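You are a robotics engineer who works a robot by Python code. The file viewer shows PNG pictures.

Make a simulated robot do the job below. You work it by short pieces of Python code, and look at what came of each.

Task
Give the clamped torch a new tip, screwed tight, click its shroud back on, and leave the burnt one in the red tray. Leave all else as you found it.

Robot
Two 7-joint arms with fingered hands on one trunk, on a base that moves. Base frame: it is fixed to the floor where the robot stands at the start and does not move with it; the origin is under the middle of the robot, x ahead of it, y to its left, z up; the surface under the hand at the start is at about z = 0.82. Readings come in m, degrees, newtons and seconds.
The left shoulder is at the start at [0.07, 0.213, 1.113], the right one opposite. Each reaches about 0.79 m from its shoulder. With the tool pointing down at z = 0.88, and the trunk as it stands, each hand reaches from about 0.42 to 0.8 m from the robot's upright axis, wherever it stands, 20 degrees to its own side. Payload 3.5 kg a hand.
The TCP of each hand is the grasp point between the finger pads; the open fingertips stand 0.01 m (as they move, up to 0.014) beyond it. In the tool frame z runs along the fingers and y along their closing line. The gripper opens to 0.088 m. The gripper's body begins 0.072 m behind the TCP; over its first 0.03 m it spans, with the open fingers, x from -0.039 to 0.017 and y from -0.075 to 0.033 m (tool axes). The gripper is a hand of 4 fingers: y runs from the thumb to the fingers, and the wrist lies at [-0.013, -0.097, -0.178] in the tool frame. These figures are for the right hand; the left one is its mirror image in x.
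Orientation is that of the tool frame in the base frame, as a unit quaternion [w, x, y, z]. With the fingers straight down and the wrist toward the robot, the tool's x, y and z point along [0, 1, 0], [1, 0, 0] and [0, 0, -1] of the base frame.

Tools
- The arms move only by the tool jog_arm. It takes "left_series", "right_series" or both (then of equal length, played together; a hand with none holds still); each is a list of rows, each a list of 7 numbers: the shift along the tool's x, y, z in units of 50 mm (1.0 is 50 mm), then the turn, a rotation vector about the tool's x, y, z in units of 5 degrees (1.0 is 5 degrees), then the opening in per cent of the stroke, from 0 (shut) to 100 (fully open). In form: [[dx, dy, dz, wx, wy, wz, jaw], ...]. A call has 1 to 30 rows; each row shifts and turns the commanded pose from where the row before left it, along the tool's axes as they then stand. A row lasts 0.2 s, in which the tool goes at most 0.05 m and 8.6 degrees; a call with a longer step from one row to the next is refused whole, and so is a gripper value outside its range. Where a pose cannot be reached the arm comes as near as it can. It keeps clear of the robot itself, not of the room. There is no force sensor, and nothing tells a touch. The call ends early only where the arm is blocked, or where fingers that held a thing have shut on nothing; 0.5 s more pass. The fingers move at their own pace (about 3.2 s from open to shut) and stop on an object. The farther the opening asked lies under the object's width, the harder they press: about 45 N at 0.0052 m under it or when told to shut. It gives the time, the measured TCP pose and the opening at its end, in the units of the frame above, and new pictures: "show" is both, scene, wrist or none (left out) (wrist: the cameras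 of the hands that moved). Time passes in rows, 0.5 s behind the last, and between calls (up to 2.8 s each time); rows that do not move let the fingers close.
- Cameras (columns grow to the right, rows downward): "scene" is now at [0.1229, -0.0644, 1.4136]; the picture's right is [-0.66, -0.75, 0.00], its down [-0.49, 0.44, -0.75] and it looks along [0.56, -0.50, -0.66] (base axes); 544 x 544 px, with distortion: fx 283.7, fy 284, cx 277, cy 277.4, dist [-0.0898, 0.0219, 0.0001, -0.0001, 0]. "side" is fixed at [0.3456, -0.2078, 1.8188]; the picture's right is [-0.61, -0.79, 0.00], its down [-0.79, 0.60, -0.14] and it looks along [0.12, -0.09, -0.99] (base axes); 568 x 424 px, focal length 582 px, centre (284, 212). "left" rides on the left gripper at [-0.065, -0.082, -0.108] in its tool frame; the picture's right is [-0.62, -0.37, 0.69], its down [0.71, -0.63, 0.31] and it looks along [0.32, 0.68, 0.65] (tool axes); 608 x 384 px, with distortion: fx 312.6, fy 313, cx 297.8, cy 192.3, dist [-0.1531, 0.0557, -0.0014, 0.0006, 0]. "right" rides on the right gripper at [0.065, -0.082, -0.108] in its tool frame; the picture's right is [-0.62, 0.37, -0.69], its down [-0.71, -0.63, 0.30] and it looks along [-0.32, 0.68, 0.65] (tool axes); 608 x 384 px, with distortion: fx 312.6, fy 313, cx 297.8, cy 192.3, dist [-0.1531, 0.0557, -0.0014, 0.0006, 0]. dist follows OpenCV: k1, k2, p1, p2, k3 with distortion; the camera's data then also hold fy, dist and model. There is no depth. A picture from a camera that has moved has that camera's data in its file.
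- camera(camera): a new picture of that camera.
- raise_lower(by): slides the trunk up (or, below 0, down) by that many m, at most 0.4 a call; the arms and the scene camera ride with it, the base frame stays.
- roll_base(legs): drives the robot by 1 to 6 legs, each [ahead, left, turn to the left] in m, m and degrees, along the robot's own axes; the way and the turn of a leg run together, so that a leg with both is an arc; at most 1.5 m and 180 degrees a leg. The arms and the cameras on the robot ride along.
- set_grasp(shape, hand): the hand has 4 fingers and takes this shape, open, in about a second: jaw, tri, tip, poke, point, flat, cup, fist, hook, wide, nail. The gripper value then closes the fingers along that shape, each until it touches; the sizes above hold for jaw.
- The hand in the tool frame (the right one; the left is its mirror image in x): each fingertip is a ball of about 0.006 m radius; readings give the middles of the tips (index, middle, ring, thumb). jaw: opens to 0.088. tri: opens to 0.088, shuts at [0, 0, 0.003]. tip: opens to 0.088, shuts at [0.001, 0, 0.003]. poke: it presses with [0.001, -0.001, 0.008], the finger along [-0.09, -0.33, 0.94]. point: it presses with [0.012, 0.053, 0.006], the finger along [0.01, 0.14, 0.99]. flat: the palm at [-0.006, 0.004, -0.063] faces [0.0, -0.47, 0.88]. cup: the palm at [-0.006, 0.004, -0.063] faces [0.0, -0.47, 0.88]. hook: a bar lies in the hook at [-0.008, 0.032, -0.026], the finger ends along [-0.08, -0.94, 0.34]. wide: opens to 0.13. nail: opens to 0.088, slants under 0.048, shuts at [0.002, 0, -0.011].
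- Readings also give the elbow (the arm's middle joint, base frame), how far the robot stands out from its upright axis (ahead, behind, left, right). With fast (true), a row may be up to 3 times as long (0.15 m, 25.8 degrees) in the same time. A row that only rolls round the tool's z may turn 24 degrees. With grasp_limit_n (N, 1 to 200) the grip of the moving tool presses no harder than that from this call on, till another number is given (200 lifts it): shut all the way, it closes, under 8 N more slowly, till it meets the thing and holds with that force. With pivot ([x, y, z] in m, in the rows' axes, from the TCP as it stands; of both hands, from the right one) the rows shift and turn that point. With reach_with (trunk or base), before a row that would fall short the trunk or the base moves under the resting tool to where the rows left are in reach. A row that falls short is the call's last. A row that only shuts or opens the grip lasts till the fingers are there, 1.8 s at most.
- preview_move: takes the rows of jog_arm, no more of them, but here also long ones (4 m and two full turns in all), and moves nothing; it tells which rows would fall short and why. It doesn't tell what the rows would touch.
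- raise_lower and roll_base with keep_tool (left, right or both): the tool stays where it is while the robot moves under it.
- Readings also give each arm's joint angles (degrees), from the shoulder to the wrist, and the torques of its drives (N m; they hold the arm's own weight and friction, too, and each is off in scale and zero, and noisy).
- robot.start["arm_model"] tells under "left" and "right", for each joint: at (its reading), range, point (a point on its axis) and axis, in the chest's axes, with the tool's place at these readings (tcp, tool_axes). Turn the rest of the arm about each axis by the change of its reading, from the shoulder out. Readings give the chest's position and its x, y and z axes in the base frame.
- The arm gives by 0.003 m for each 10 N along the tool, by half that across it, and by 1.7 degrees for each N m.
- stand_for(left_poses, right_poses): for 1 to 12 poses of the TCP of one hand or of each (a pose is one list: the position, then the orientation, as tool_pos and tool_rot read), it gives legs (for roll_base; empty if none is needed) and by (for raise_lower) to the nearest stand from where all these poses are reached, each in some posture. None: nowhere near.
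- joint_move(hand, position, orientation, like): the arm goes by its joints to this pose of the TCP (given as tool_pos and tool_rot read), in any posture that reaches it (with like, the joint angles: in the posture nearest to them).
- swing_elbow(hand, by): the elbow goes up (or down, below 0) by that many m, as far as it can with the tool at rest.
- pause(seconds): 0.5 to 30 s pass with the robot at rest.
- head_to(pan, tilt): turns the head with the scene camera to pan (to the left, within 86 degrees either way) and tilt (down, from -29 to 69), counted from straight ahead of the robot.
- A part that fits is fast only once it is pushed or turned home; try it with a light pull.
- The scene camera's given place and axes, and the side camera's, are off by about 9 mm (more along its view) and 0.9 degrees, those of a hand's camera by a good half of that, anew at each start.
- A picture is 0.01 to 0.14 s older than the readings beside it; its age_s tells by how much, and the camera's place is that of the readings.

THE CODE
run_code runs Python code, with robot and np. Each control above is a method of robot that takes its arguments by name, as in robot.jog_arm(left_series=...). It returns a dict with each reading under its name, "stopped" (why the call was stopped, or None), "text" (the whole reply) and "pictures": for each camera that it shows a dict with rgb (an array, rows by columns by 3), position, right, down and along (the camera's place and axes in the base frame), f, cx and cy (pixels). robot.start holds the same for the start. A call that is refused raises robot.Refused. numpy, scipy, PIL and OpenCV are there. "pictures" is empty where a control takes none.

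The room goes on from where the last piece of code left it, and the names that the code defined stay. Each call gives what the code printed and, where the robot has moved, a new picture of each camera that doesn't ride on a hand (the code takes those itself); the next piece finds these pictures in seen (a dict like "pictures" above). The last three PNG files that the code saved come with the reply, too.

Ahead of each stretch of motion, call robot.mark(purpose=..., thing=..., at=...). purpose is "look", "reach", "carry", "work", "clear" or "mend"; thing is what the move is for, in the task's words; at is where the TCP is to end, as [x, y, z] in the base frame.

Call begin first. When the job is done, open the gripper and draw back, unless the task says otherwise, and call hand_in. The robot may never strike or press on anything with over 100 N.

Request:
begin()

```text
The code runs in /workdir/runs/start0.
t: 0.0
left_tool_pos: [0.462, -0.0831, 1.2361]
left_tool_rot: [-0.001, 0.707, 0.707, 0.0]
left_opening: 0.0876
left_shape: jaw
left_fingertips: [[-0.005, 0.0494, 0.0017], [0.0091, 0.0505, 0.0029], [0.0224, 0.0504, 0.0006], [0.0001, -0.0496, 0.0004]]
left_joint angles: [163.1, -17.7, 54.2, 61.2, 63.7, -52.1, -9.9]
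left_joint torques: [8.4, 8.4, 0.2, -4.96, -0.22, 0.5, 0.03]
left_elbow: [0.167, 0.101, 1.3679]
right_tool_pos: [0.3429, -0.4301, 1.2236]
right_tool_rot: [-0.001, 0.708, 0.706, 0.0]
right_opening: 0.0876
right_shape: jaw
right_fingertips: [[0.0055, 0.0484, 0.0016], [-0.0087, 0.0499, 0.0028], [-0.0225, 0.0496, -0.0002], [0.0008, -0.0504, 0.0015]]
right_joint angles: [169.7, -4.1, -79.3, 96.0, -77.5, -41.5, -2.5]
right_joint torques: [4.14, -5.15, -1.28, -4.85, -0.07, 0.45, -0.01]
right_elbow: [0.1283, -0.2211, 1.4012]
trunk travel left (down, up): [-0.676, 0.164]
robot x, y, heading: [0.0003, 0.0006, -0.1]
stands out: [0.526, 0.265, 0.278, 0.48]
chest position: [0.0017, -0.0011, 1.1126]
chest axes: [[1.0, 0.0, -0.0019], [0.0, 1.0, 0.0016], [0.0019, -0.0016, 1.0]]
head pan, tilt: [-41.5, 41.2]
at 0 s; pictures: scene, side
```

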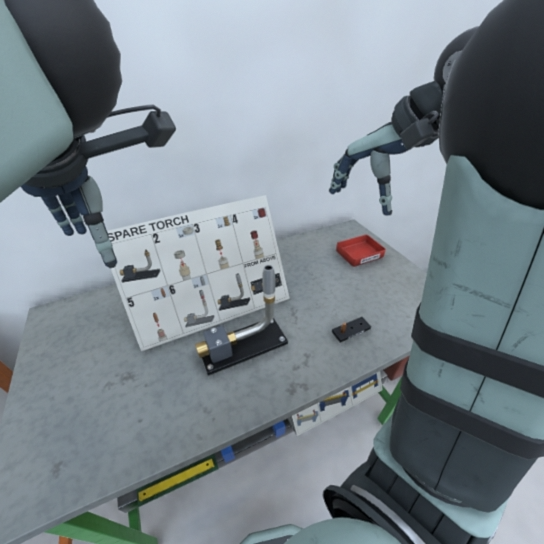

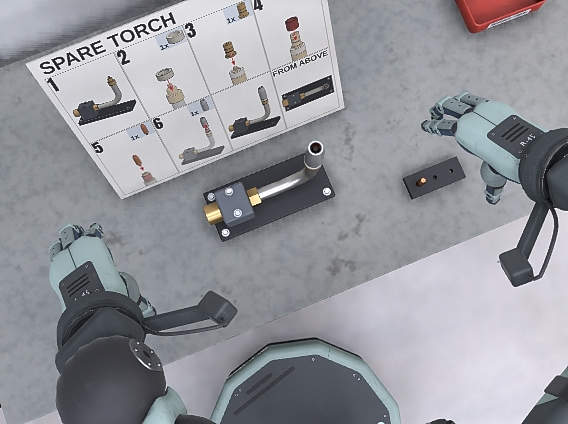

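```python
from PIL import Image
import cv2, json
print(robot.start.keys())
print(robot.start['arm_model'])
def big(p, box=None, s=3, name='a.png'):
    im=Image.fromarray(p['rgb'] if isinstance(p,dict) else p)
    if box: im=im.crop(box)
    im=im.resize((int(im.width*s),int(im.height*s)),Image.LANCZOS); im.save(name)
P=robot.start['pictures']
for k,v in P.items(): print(k,{a:b for a,b in v.items() if a!='rgb'})
big(P['side'],(20,0,360,210),4,'a.png')
big(P['scene'],(100,180,400,440),4,'b.png')
big(P['side'],(180,110,500,260),4,'c.png')
```

```text
dict_keys(['stopped', 'text', 't', 'left_tool_pos', 'left_tool_rot', 'left_opening', 'left_shape', 'left_fingertips', 'left_joint angles', 'left_joint torques', 'left_elbow', 'right_tool_pos', 'right_tool_rot', 'right_opening', 'right_shape', 'right_fingertips', 'right_joint angles', 'right_joint torques', 'right_elbow', 'trunk travel left (down, up)', 'robot x, y, heading', 'stands out', 'chest position', 'chest axes', 'head pan, tilt', 'pictures', 'arm_model'])
{'left': {'at': [163.1, -17.66, 54.18, 61.2, 63.74, -52.1, -9.91], 'range': [[-66.0, 170.0], [-23.0, 147.0], [-147.0, 147.0], [2.0, 144.0], [-84.0, 84.0], [-115.0, 115.0], [-172.0, 172.0]], 'point': [[0.0679, 0.1472, 0.0001], [0.0679, 0.2147, -0.0001], [0.0923, 0.188, 0.0807], [0.1633, 0.1032, 0.2576], [0.2878, -0.076, 0.3055], [0.3595, -0.0662, 0.304], [0.3927, -0.0663, 0.2601]], 'axis': [[0.0, -1.0, 0.0016], [-0.9573, 0.0005, 0.289], [-0.2753, 0.3019, -0.9127], [0.8276, 0.5576, -0.0652], [0.0056, 0.1079, 0.9941], [0.1372, -0.9848, 0.1061], [-0.604, 0.0017, 0.797]], 'slides': [False, False, False, False, False, False, False], 'tcp': [0.4568, -0.0792, 0.1264], 'tool_axes': [[0.0, 1.0, -0.0022], [1.0, 0.0, 0.0028], [0.0028, -0.0022, -1.0]]}, 'right': {'at': [169.74, -4.1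, -79.27, 96.03, -77.54, -41.55, -2.54], 'range': [[-66.0, 170.0], [-23.0, 147.0], [-147.0, 147.0], [2.0, 144.0], [-84.0, 84.0], [-115.0, 115.0], [-172.0, 172.0]], 'point': [[0.0679, -0.1436, 0.0005], [0.0679, -0.2111, 0.0006], [0.0834, -0.2046, 0.0875], [0.1254, -0.2178, 0.2914], [0.1701, -0.4364, 0.3053], [0.2409, -0.4386, 0.2911], [0.2742, -0.4388, 0.2473]], 'axis': [[0.0, -1.0, 0.0016], [0.9843, -0.0003, -0.1763], [0.1758, 0.0732, 0.9817], [0.9648, 0.1853, -0.1866], [-0.1954, 0.0302, -0.9803], [-0.0363, -0.9991, -0.0235], [0.6039, -0.0032, -0.797]], 'slides': [False, False, False, False, False, False, False], 'tcp': [0.3383, -0.4267, 0.1135], 'tool_axes': [[0.001, 1.0, -0.0032], [1.0, -0.001, 0.0026], [0.0026, -0.0032, -1.0]]}}
scene {'position': array([ 0.1229, -0.0644,  1.4136]), 'right': array([-6.629e-01, -7.487e-01,  1.000e-04]), 'down': array([-0.495 ,  0.4382, -0.7503]), 'along': array([ 0.5617, -0.4974, -0.6611]), 'f': 283.7, 'cx': 277.0, 'cy': 277.4, 'fy': 284.0, 'dist': array([-0.0898,  0.0219,  0.0001, -0.0001,  0.    ]), 'model': 'radial', 'age_s': 0.029}
right {'position': array([ 0.2611, -0.3655,  1.331 ]), 'right': array([ 0.3673, -0.6204,  0.6929]), 'down': array([-0.6318, -0.7132, -0.3035]), 'along': array([ 0.6825, -0.3264, -0.654 ]), 'f': 312.6, 'cx': 297.8, 'cy': 192.3, 'fy': 313.0, 'dist': array([-0.1531,  0.0557, -0.0014,  0.0006,  0.    ]), 'model': 'radial', 'age_s': 0.03}
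left {'position': array([ 0.3807, -0.1485,  1.3433]), 'right': array([-0.3698, -0.6197, -0.6923]), 'down': array([-0.6306,  0.7146, -0.3028]), 'along': array([ 0.6824,  0.3247, -0.655 ]), 'f': 312.6, 'cx': 297.8, 'cy': 192.3, 'fy': 313.0, 'dist': array([-0.1531,  0.0557, -0.0014,  0.0006,  0.    ]), 'model': 'radial', 'age_s': 0.036}
side {'position': array([ 0.3456, -0.2078,  1.8188]), 'right': array([-0.6085, -0.7935,  0.    ]), 'down': array([-0.7852,  0.6021, -0.145 ]), 'along': array([ 0.1151, -0.0882, -0.9894]), 'f': 582.5, 'cx': 284.0, 'cy': 212.0, 'age_s': 0.035}
at 0 s; pictures: a.png, b.png, c.png
```

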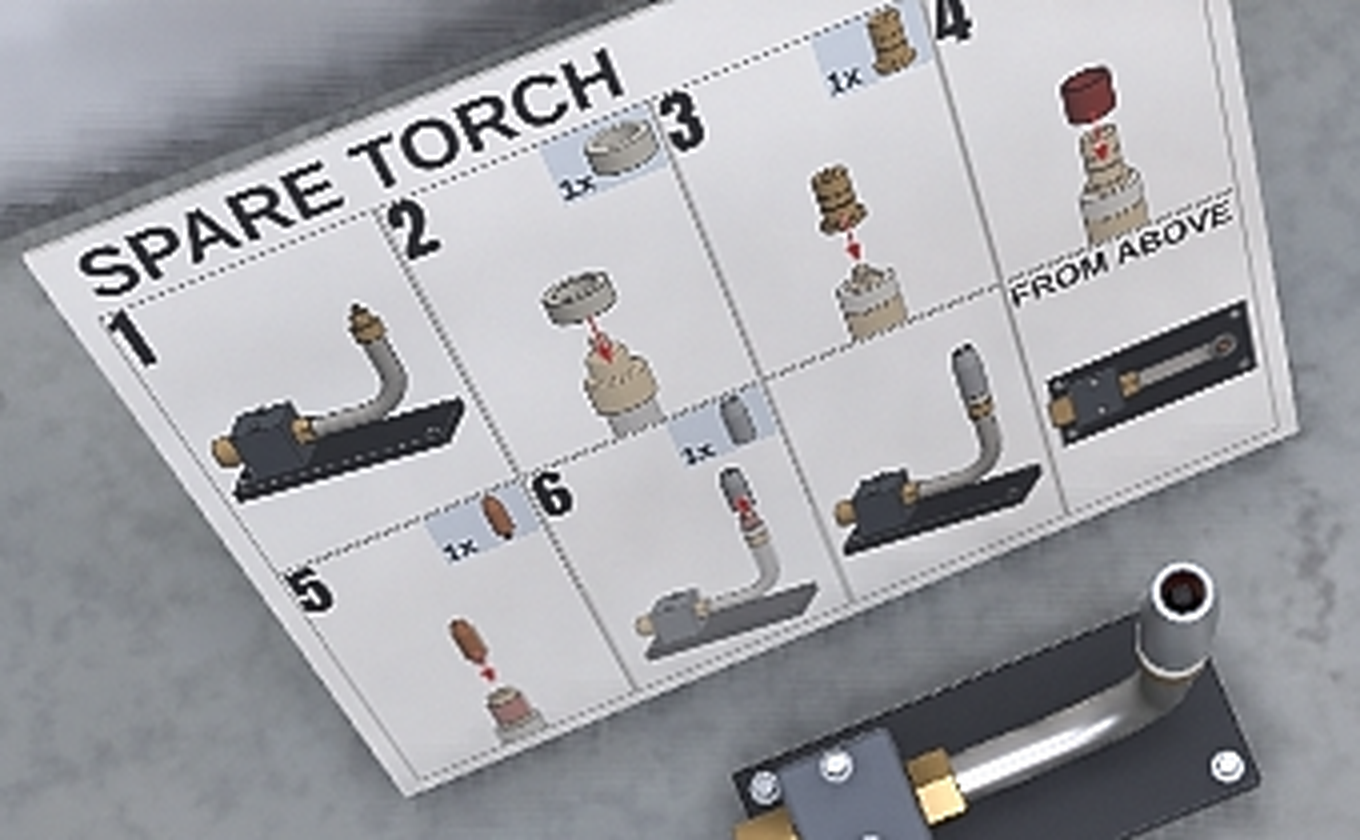

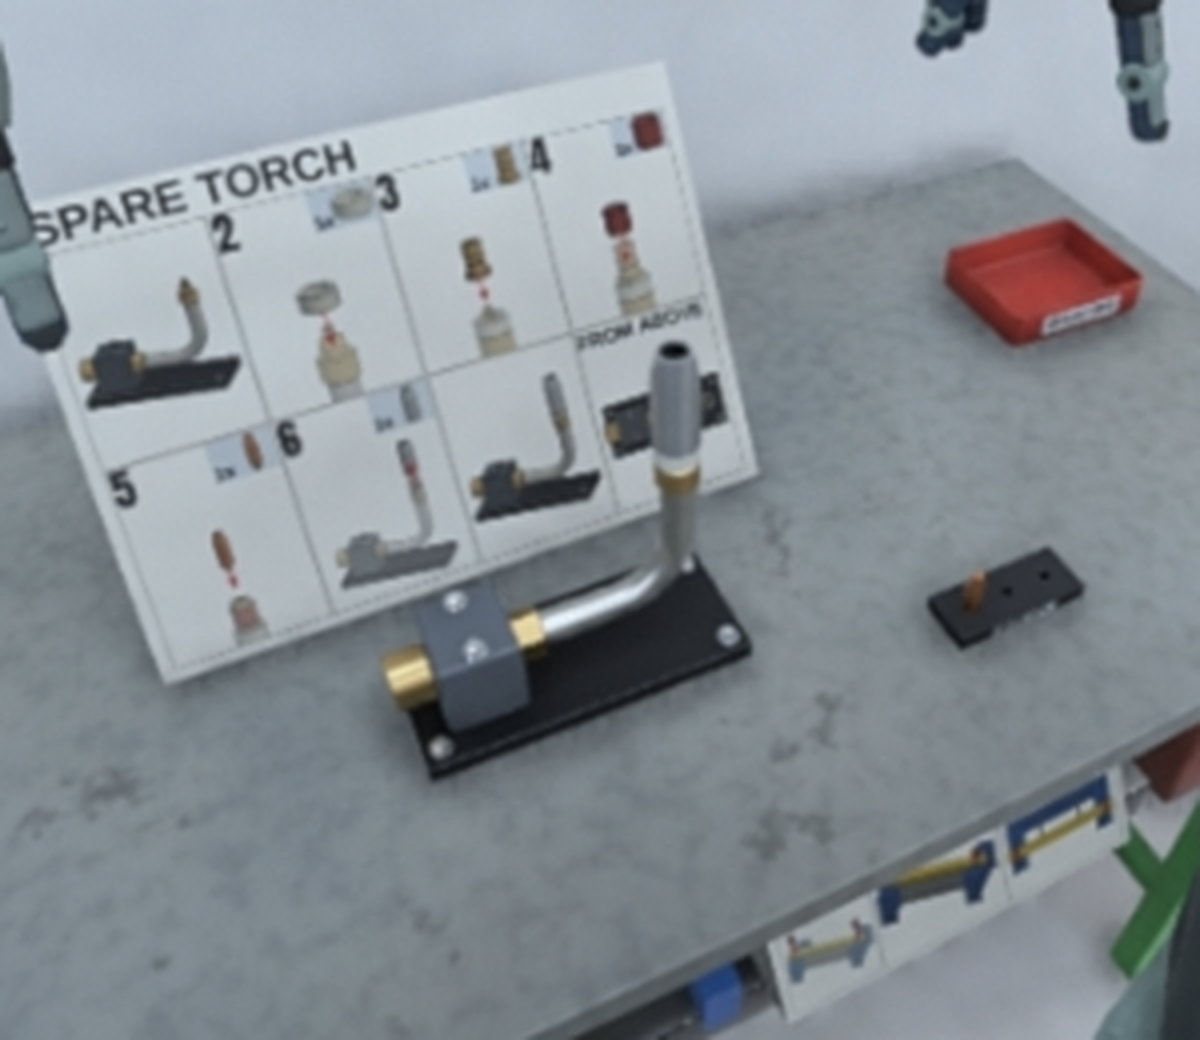

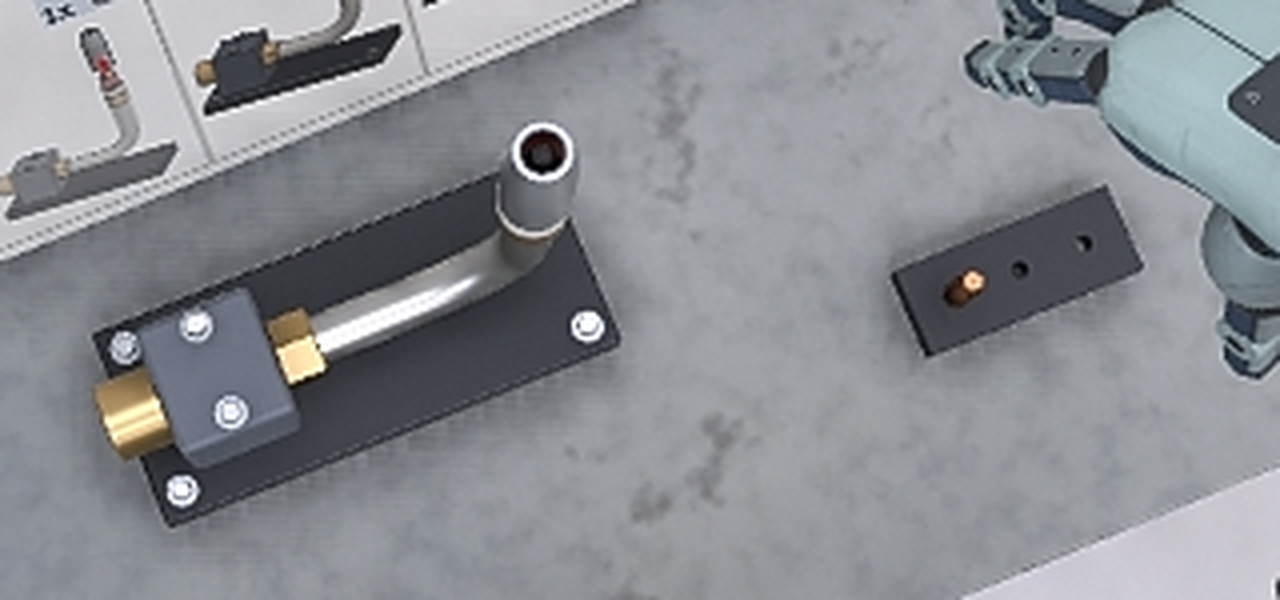

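```python
big(P['right'],None,2,'a.png')
big(P['left'],None,2,'b.png')
big(P['scene'],None,2.5,'c.png')
```

```text
at 0 s; pictures: a.png, b.png, c.png
```

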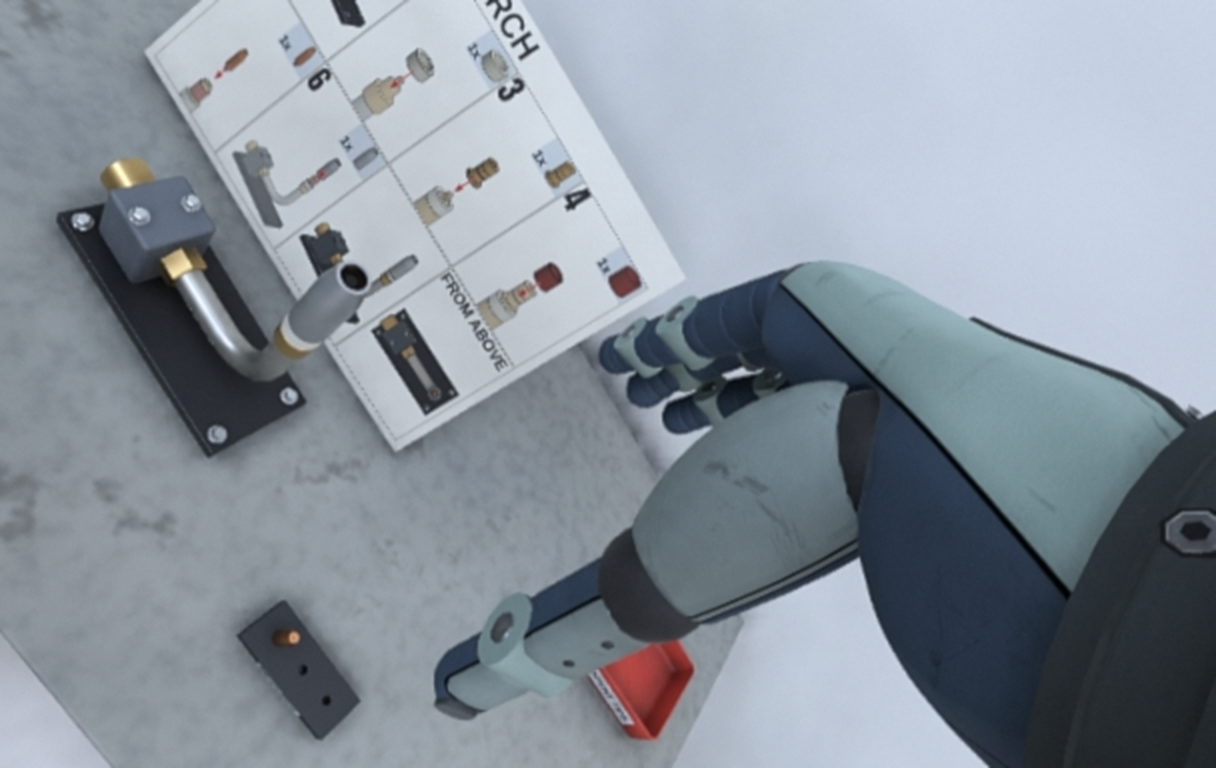

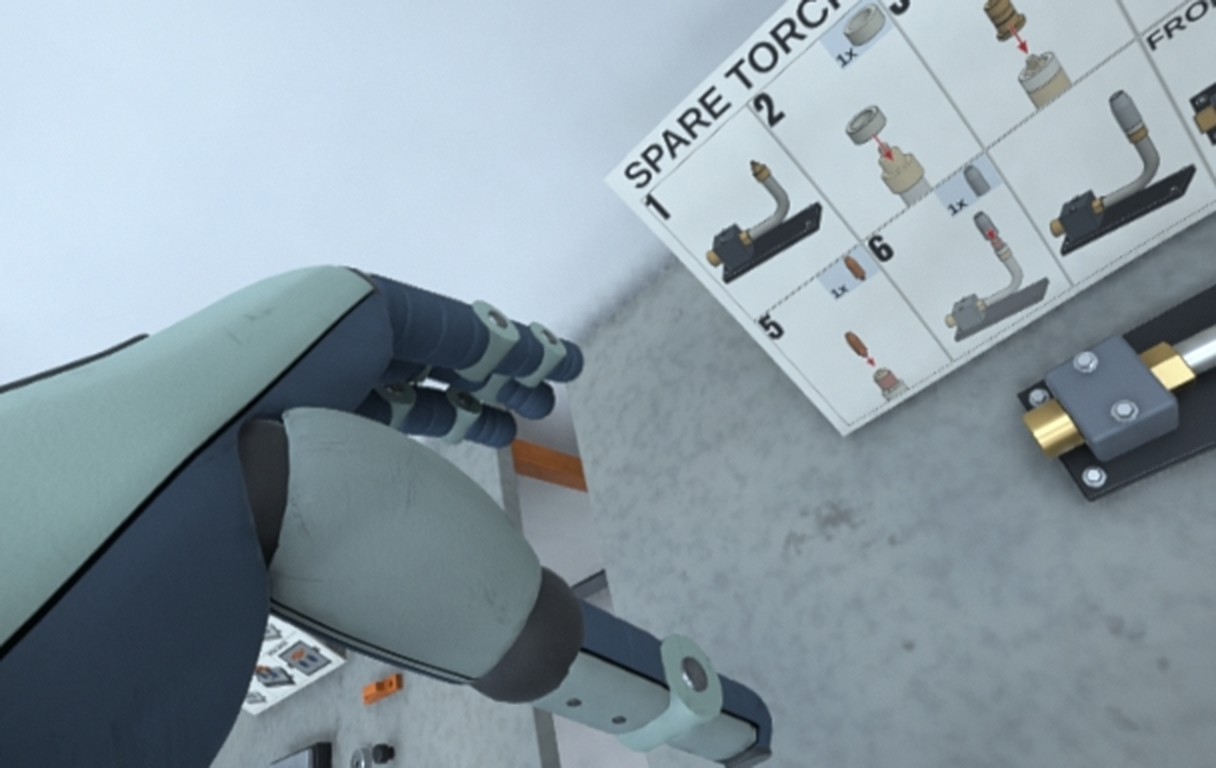

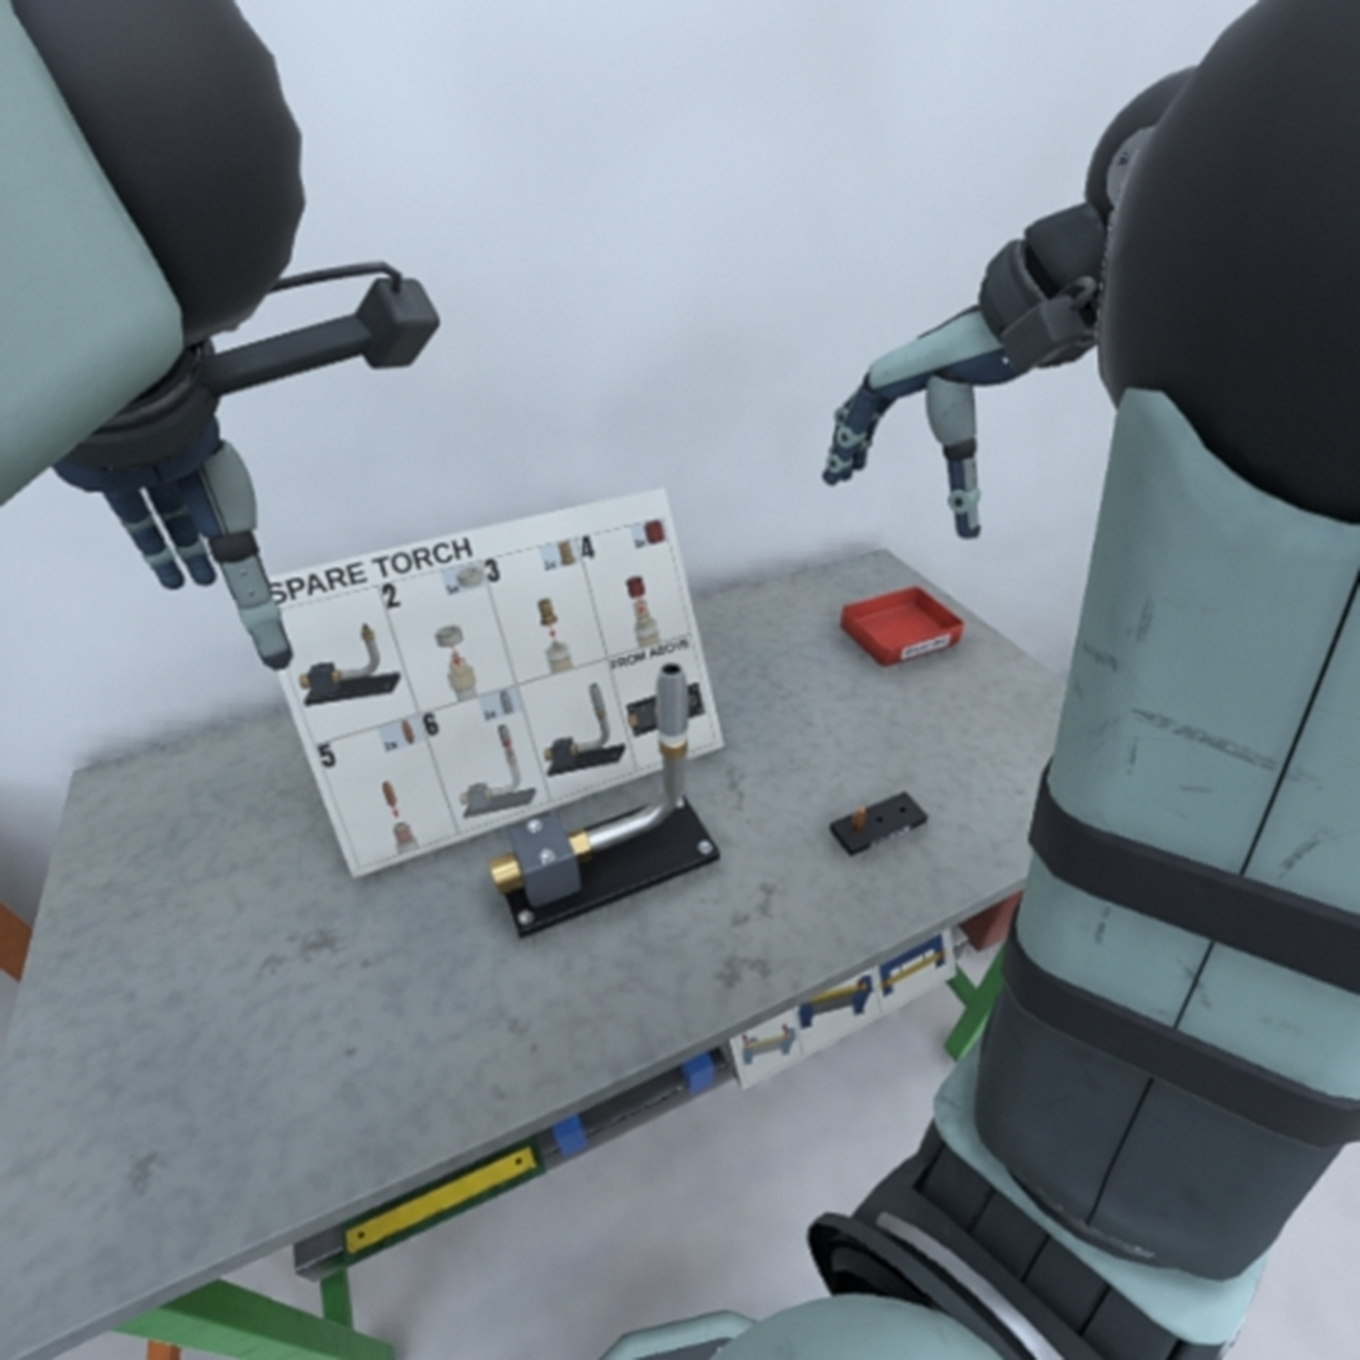

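```python
from scipy.spatial.transform import Rotation as Rot
from scipy.optimize import least_squares
def Kd(c):
    K=np.array([[c['f'],0,c['cx']],[0,c.get('fy',c['f']),c['cy']],[0,0,1.]])
    d=np.array(c.get('dist',np.zeros(5)),float)
    return K,d
def Rc(c):
    R=np.array([c['right'],c['down'],c['along']],float)
    U,S,Vt=np.linalg.svd(R); return U@Vt
def proj(c,X):
    K,d=Kd(c); X=np.atleast_2d(X).astype(float)
    Xc=(X-c['position'])@Rc(c).T
    uv,_=cv2.projectPoints(Xc,np.zeros(3),np.zeros(3),K,d)
    return uv.reshape(-1,2)
def ray(c,uv):
    K,d=Kd(c)
    p=cv2.undistortPointsIter(np.array(uv,float).reshape(-1,1,2),K,d,None,None,(3,50,1e-10)).reshape(2)
    v=np.array([p[0],p[1],1.])@Rc(c); return v/np.linalg.norm(v)
def onz(c,uv,z):
    v=ray(c,uv); o=np.array(c['position']); return o+v*(z-o[2])/v[2]
def tri(obs):
    A=np.zeros((3,3));b=np.zeros(3)
    for c,uv in obs:
        v=ray(c,uv);M=np.eye(3)-np.outer(v,v);A+=M;b+=M@c['position']
    X=np.linalg.solve(A,b)
    return X,[np.round(proj(c,X)[0]-uv,1) for c,uv in obs]
def shot(name,n=6):
    ims=[]
    for i in range(n):
        r=robot.camera(camera=name); c=r['pictures'][name]; ims.append(c['rgb'].astype(float))
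    c=dict(c); c['rgbf']=np.mean(ims,0); c['rgb']=np.clip(c['rgbf']+.5,0,255).astype(np.uint8); c['std']=np.std(ims,0).mean()
    return c
r=robot.camera(camera='right'); print(r['text']); print(r.keys())
S0={k:shot(k,4) for k in ['scene','side','right','left']}
for k in S0: print(k,S0[k]['std'],S0[k]['position'],S0[k]['along'])
from PIL import ImageDraw
def grid(p,box,s,name,step=10,pts=None,gamma=1.0):
    a=p['rgb'] if isinstance(p,dict) else p
    if gamma!=1: a=(255*(a/255.)**gamma).astype(np.uint8)
    im=Image.fromarray(a).crop(box); im=im.resize((im.width*s,im.height*s),Image.BICUBIC)
    d=ImageDraw.Draw(im)
    for x in range(-(-box[0]//step)*step,box[2],step):
        X=(x-box[0]+.5)*s; d.line([(X,0),(X,8)],fill=(255,255,0)); d.text((X+2,8),str(x),fill=(255,255,0))
        for y in range(-(-box[1]//step)*step,box[3],step):
            Y=(y-box[1]+.5)*s; d.point([(X,Y),(X+1,Y),(X-1,Y),(X,Y+1),(X,Y-1)],fill=(0,255,255))
    for y in range(-(-box[1]//step)*step,box[3],step):
        Y=(y-box[1]+.5)*s; d.line([(0,Y),(8,Y)],fill=(255,255,0)); d.text((10,Y-5),str(y),fill=(255,255,0))
    if pts is not None:
        for q in np.atleast_2d(pts):
            X=(q[0]-box[0]+.5)*s;Y=(q[1]-box[1]+.5)*s; d.ellipse([X-1.5,Y-1.5,X+1.5,Y+1.5],fill=(255,0,255))
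    im.save(name)
grid(S0['side'],(195,130,345,250),8,'a.png')
grid(S0['scene'],(185,255,305,385),8,'b.png')
grid(S0['right'],(20,70,200,235),7,'c.png')
```

```text
taken
dict_keys(['stopped', 'text', 'taken', 'pictures'])
scene 0.6033469038781927 [ 0.1229 -0.0644  1.4136] [ 0.5617 -0.4974 -0.6611]
side 0.6485759353753753 [ 0.3456 -0.2078  1.8188] [ 0.1151 -0.0882 -0.9894]
right 6.106606487310704 [ 0.2611 -0.3655  1.331 ] [ 0.6825 -0.3264 -0.654 ]
left 9.062480161408017 [ 0.3807 -0.1485  1.3433] [ 0.6824  0.3247 -0.655 ]
at 0 s; pictures: a.png, b.png, c.png
```

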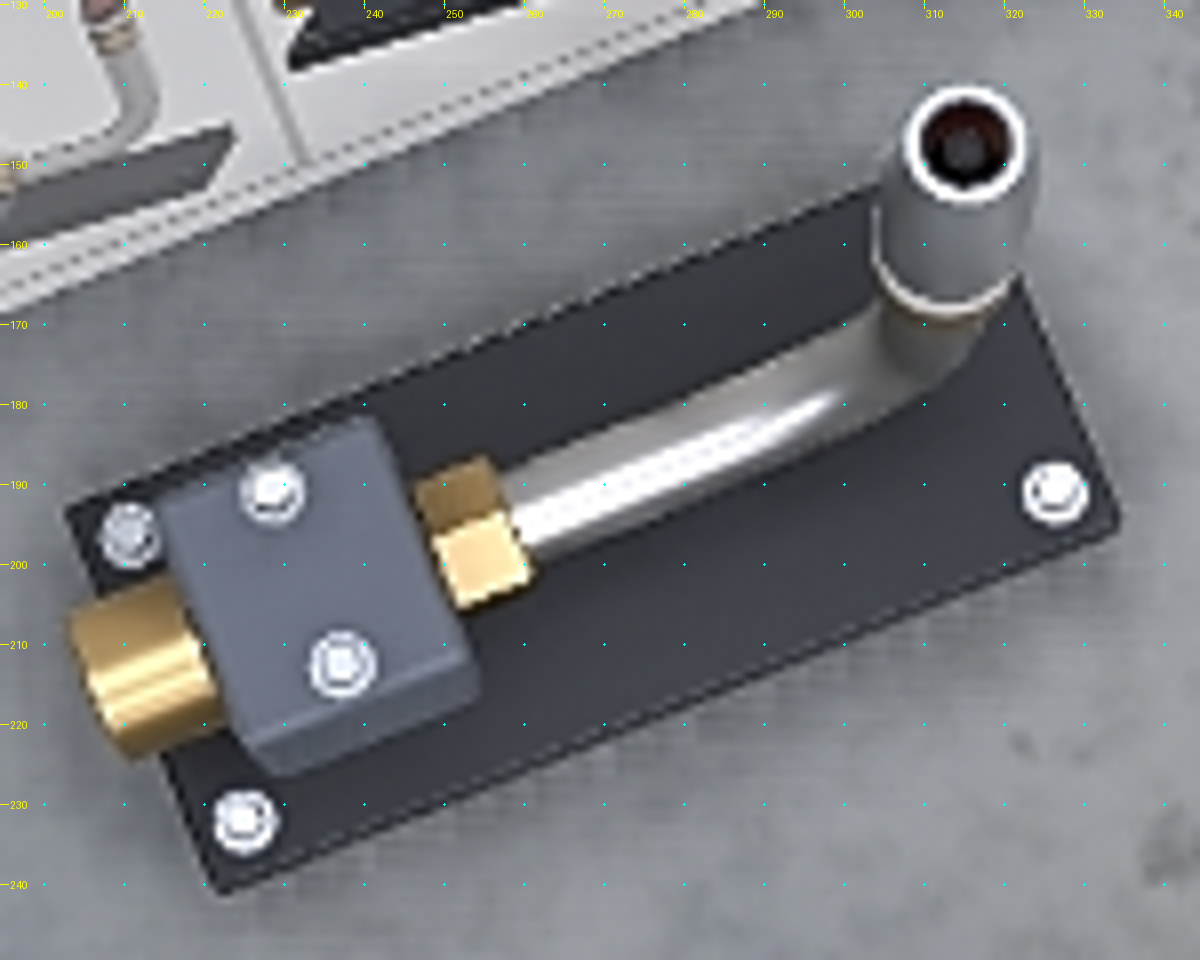

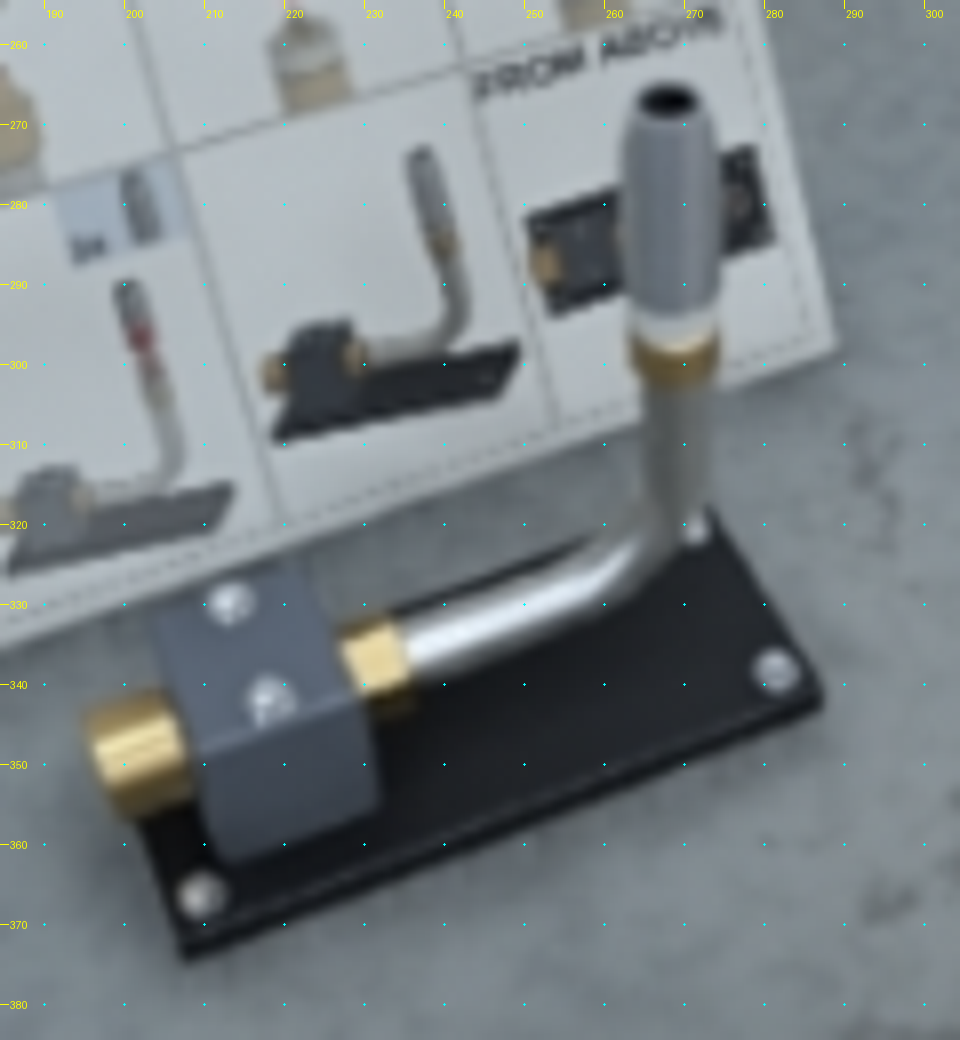

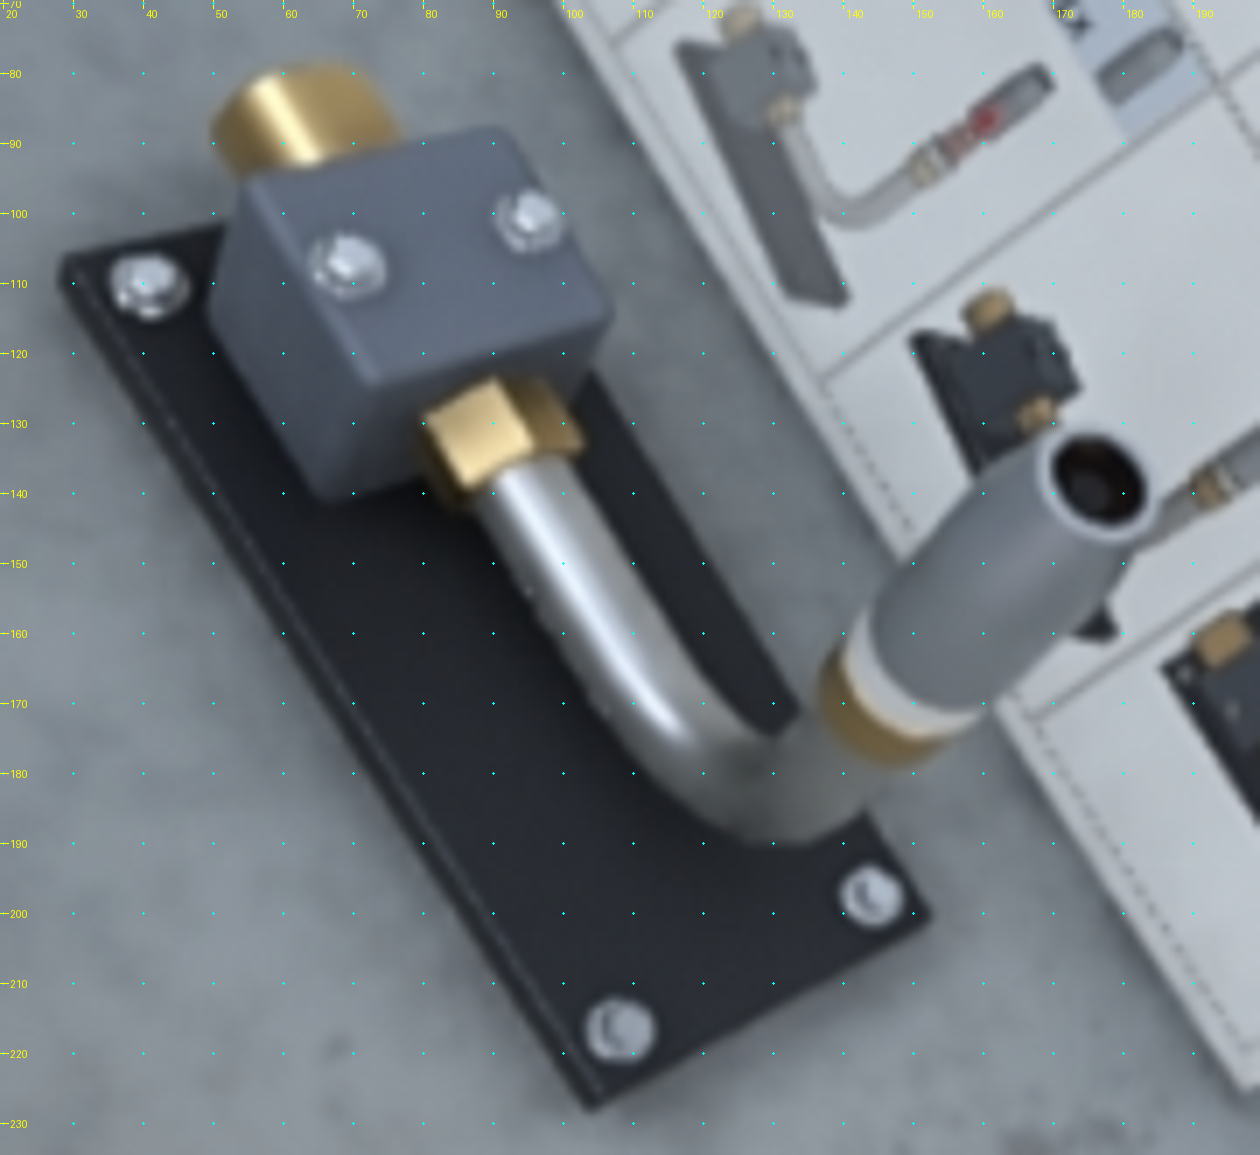

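```python
def mont(names,out):
    ims=[Image.open(n) for n in names]
    W=sum(i.width for i in ims);H=max(i.height for i in ims)
    m=Image.new('RGB',(W,H));x=0
    for i in ims: m.paste(i,(x,0));x+=i.width
    m.save(out)
import os
os.makedirs('/tmp/t',exist_ok=True)
def multi(specs,out):
    ns=[]
    for i,sp in enumerate(specs):
        n=f'/tmp/t/{i}.bmp'; grid(sp[0],sp[1],sp[2],n,**(sp[3] if len(sp)>3 else {})); ns.append(n)
    mont(ns,out)
multi([(S0['side'],(398,150,470,205),7),(S0['scene'],(325,310,375,348),9),(S0['right'],(112,295,185,375),7)],'a.png')
grid(S0['left'],(500,135,608,260),8,'b.png')
multi([(S0['side'],(440,0,560,45),5),(S0['scene'],(330,228,392,272),8),(S0['right'],(288,312,352,376),7)],'c.png')
```

```text
at 0 s; pictures: a.png, b.png, c.png
```

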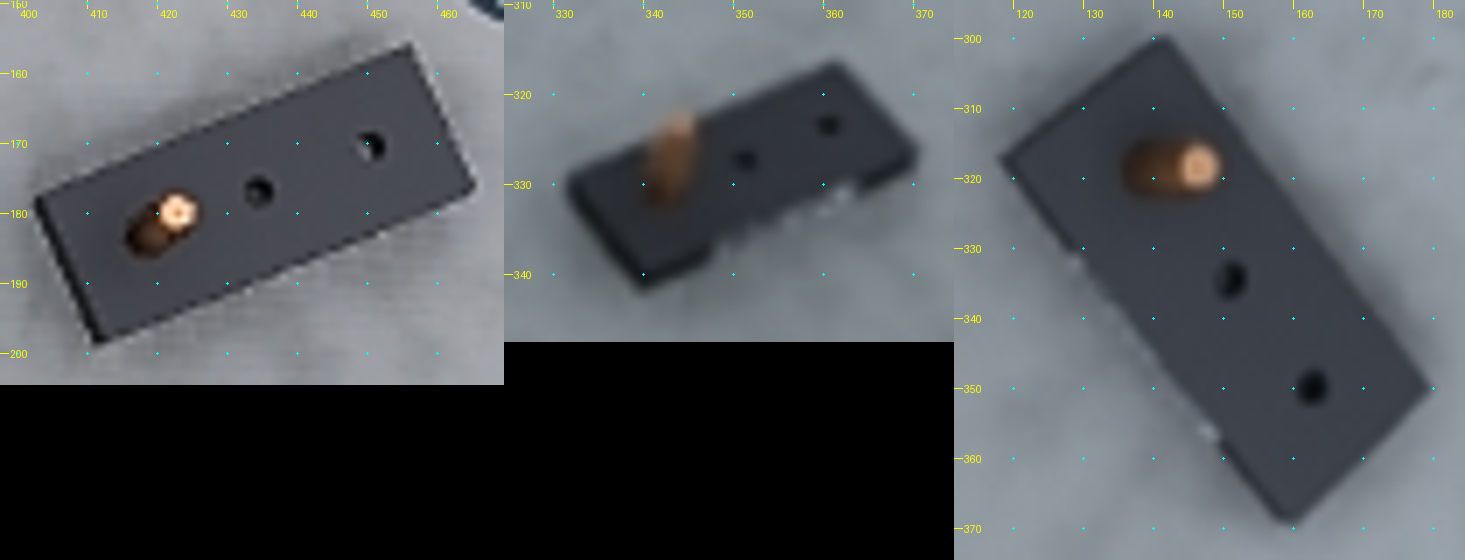

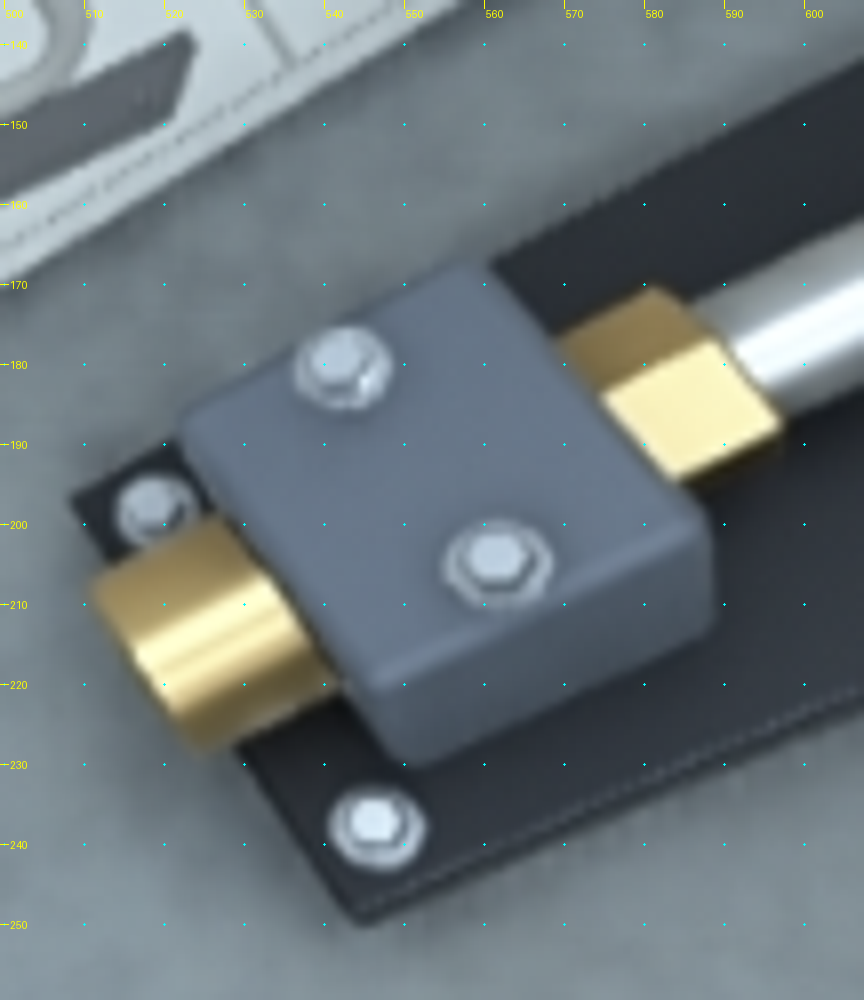

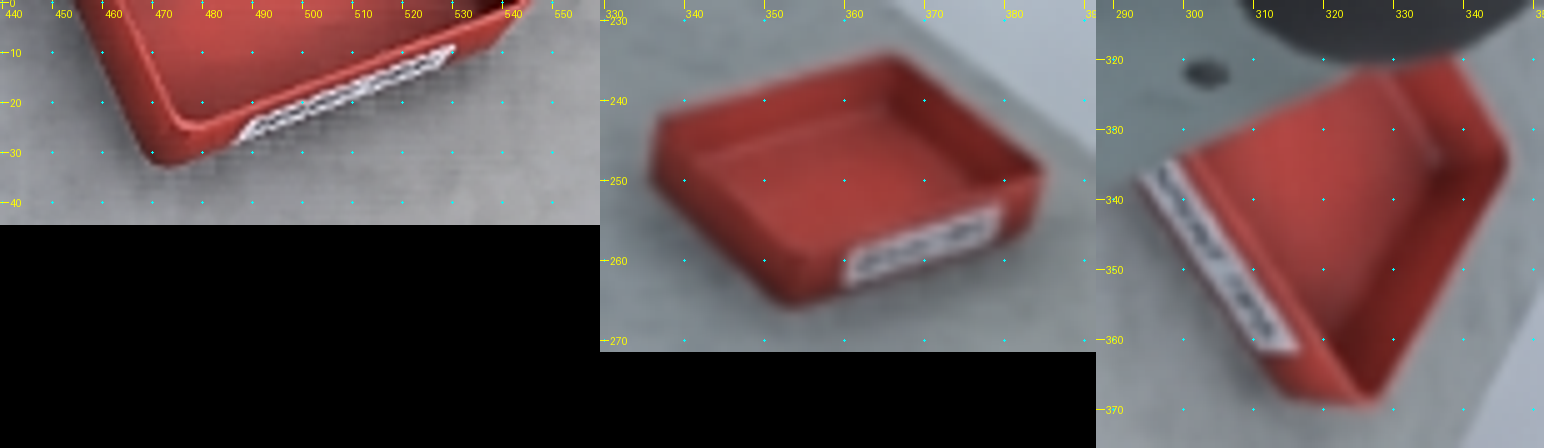

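```python
O={'mouth':{'side':(315.1,147.5),'scene':(268,267.1),'right':(176.4,138.1)},
'A':{'side':(225.1,232.25),'scene':(209.75,366.4),'right':(40.8,110.2),'left':(546.5,237.75)},
'B':{'side':(326.4,191.1),'scene':(281.4,338.25),'right':(108.1,216.6)},
'C':{'side':(210.75,196.4),'left':(518.9,198.25)},
'D':{'scene':(271.2,320.5),'right':(144.1,197.4)},
'E':{'side':(237.25,212.5),'scene':(218.25,342.1),'right':(69.2,107.4),'left':(561.6,204.75)},
'F':{'side':(228.5,190.9),'scene':(213.25,329.9),'right':(95.2,100.9),'left':(542.25,180.4)},
'tiptop':{'side':(422.8,179.8),'scene':(344.2,323.3),'right':(146.4,318.2)},
'h2':{'side':(434.5,176.9),'scene':(351.3,327.3),'right':(150.9,334.5)},
'h3':{'side':(450.4,170.4),'scene':(360.6,323.4),'right':(162.6,349.8)},
}
for k,o in O.items():
    X,e=tri([(S0[c],np.array(uv)) for c,uv in o.items()]); print(k,np.round(X,4),e)
multi([(S0['side'],(20,50,50,80),8),(S0['side'],(108,180,138,210),8),(S0['side'],(328,92,358,122),8),(S0['scene'],(128,335,158,365),8),(S0['scene'],(273,283,303,313),8),(S0['scene'],(250,182,280,212),8)],'a.png')
multi([(S0['right'],(60,10,90,40),8),(S0['right'],(183,210,213,240),8),(S0['right'],(327,125,357,155),8),(S0['left'],(288,75,318,105),8),(S0['left'],(407,202,437,232),8)],'b.png')
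multi([(S0['right'],(200,130,400,380),4),(S0['scene'],(320,140,400,225),8)],'c.png')
```

```text
mouth [ 0.4795 -0.3566  1.0386] [array([-4.4,  5.1]), array([ 0.6, -0.8]), array([5.8, 3.8])]
A [ 0.4871 -0.1858  0.8309] [array([-1.9,  6.4]), array([ 2.4, -1.2]), array([5.1, 1.5]), array([-3.6, -1.3])]
B [ 0.4435 -0.367   0.8203] [array([-4. ,  4.8]), array([ 1.1, -0.7]), array([5.3, 1.9])]
C [ 0.576  -0.2134  0.7481] [array([0.5, 0.1]), array([-0.6,  0. ])]
D [ 0.4992 -0.3765  0.8312] [array([-0.2, -0.1]), array([-0.2,  0.3])]
E [ 0.4927 -0.2216  0.8881] [array([-2. ,  6.4]), array([ 2.1, -1.4]), array([5.2, 2.2]), array([-4.3, -0.6])]
F [ 0.53   -0.2315  0.8874] [array([-2.1,  6.3]), array([ 1.9, -1.2]), array([4.9, 2.3]), array([-3.9, -0.3])]
tiptop [ 0.3585 -0.508   0.8406] [array([-4. ,  3.5]), array([ 0.5, -0.1]), array([5.1, 2.3])]
h2 [ 0.3507 -0.5393  0.8045] [array([-4. ,  3.2]), array([0.7, 0.1]), array([4.9, 1.8])]
h3 [ 0.3427 -0.5707  0.8022] [array([-3.7,  3. ]), array([0.4, 0.2]), array([4.7, 1.9])]
at 0 s; pictures: a.png, b.png, c.png
```

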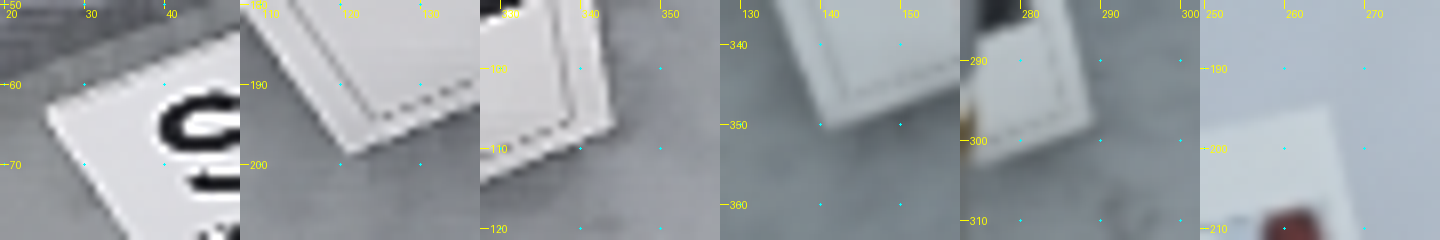

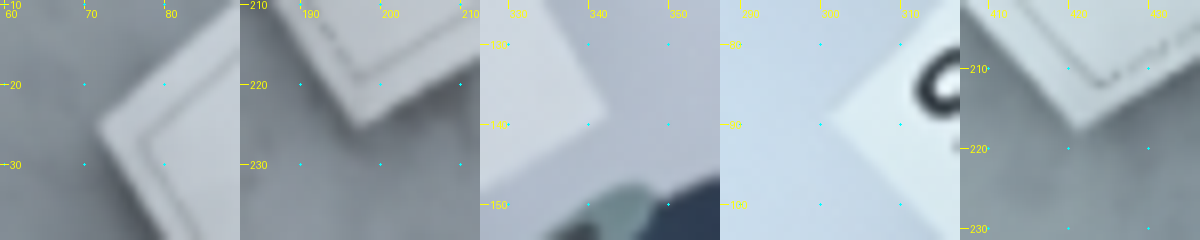

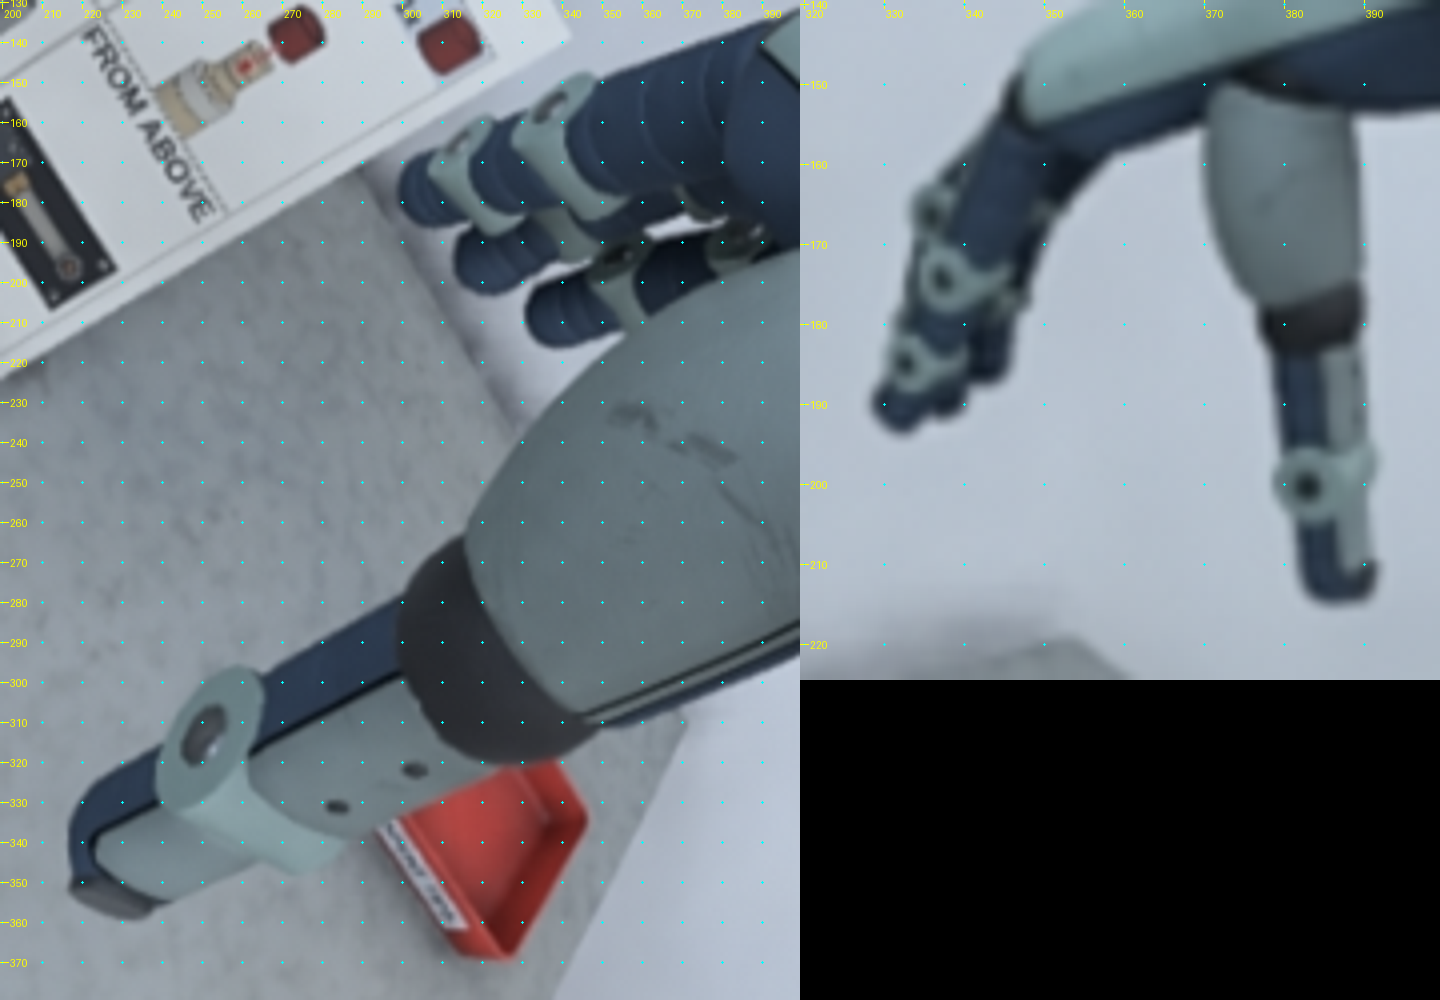

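```python
def Rq(q): return Rot.from_quat([q[1],q[2],q[3],q[0]]).as_matrix()
def qR(R):
    q=Rot.from_matrix(R).as_quat(); return [q[3],q[0],q[1],q[2]]
st=robot.start
def tipsW(r,h): return np.array(r[h+'_fingertips'])@Rq(r[h+'_tool_rot']).T+np.array(r[h+'_tool_pos'])
for c,h in [('right','right'),('scene','right'),('side','right'),('left','left'),('scene','left'),('side','left')]:
    print(c,h,np.round(proj(S0[c],tipsW(st,h)),1).tolist())
multi([(S0['right'],(200,130,400,380),4,dict(pts=proj(S0['right'],tipsW(st,'right')))),(S0['scene'],(320,140,400,225),8,dict(pts=proj(S0['scene'],tipsW(st,'right'))))],'a.png')
multi([(S0['left'],(200,130,400,384),4,dict(pts=proj(S0['left'],tipsW(st,'left')))),(S0['scene'],(45,190,125,275),8,dict(pts=proj(S0['scene'],tipsW(st,'left'))))],'b.png')
multi([(S0['side'],(410,85,520,215),7,dict(pts=proj(S0['side'],tipsW(st,'right')))),(S0['side'],(40,210,170,330),6,dict(pts=proj(S0['side'],tipsW(st,'left'))))],'c.png')
```

```text
right right [[313.5, 180.2], [327.2, 196.7], [344.1, 211.8], [233.6, 346.8]]
scene right [[333.3, 187.2], [338.0, 185.3], [343.6, 181.5], [387.9, 208.2]]
side right [[420.7, 136.3], [429.9, 127.6], [440.9, 119.3], [484.7, 207.1]]
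left left [[279.9, 181.4], [266.6, 198.1], [251.0, 212.6], [356.3, 349.0]]
scene left [[89.6, 224.1], [78.4, 228.6], [66.4, 231.0], [107.9, 260.3]]
side left [[89.6, 238.4], [77.8, 246.2], [66.1, 254.1], [142.2, 320.9]]
at 0 s; pictures: a.png, b.png, c.png
```

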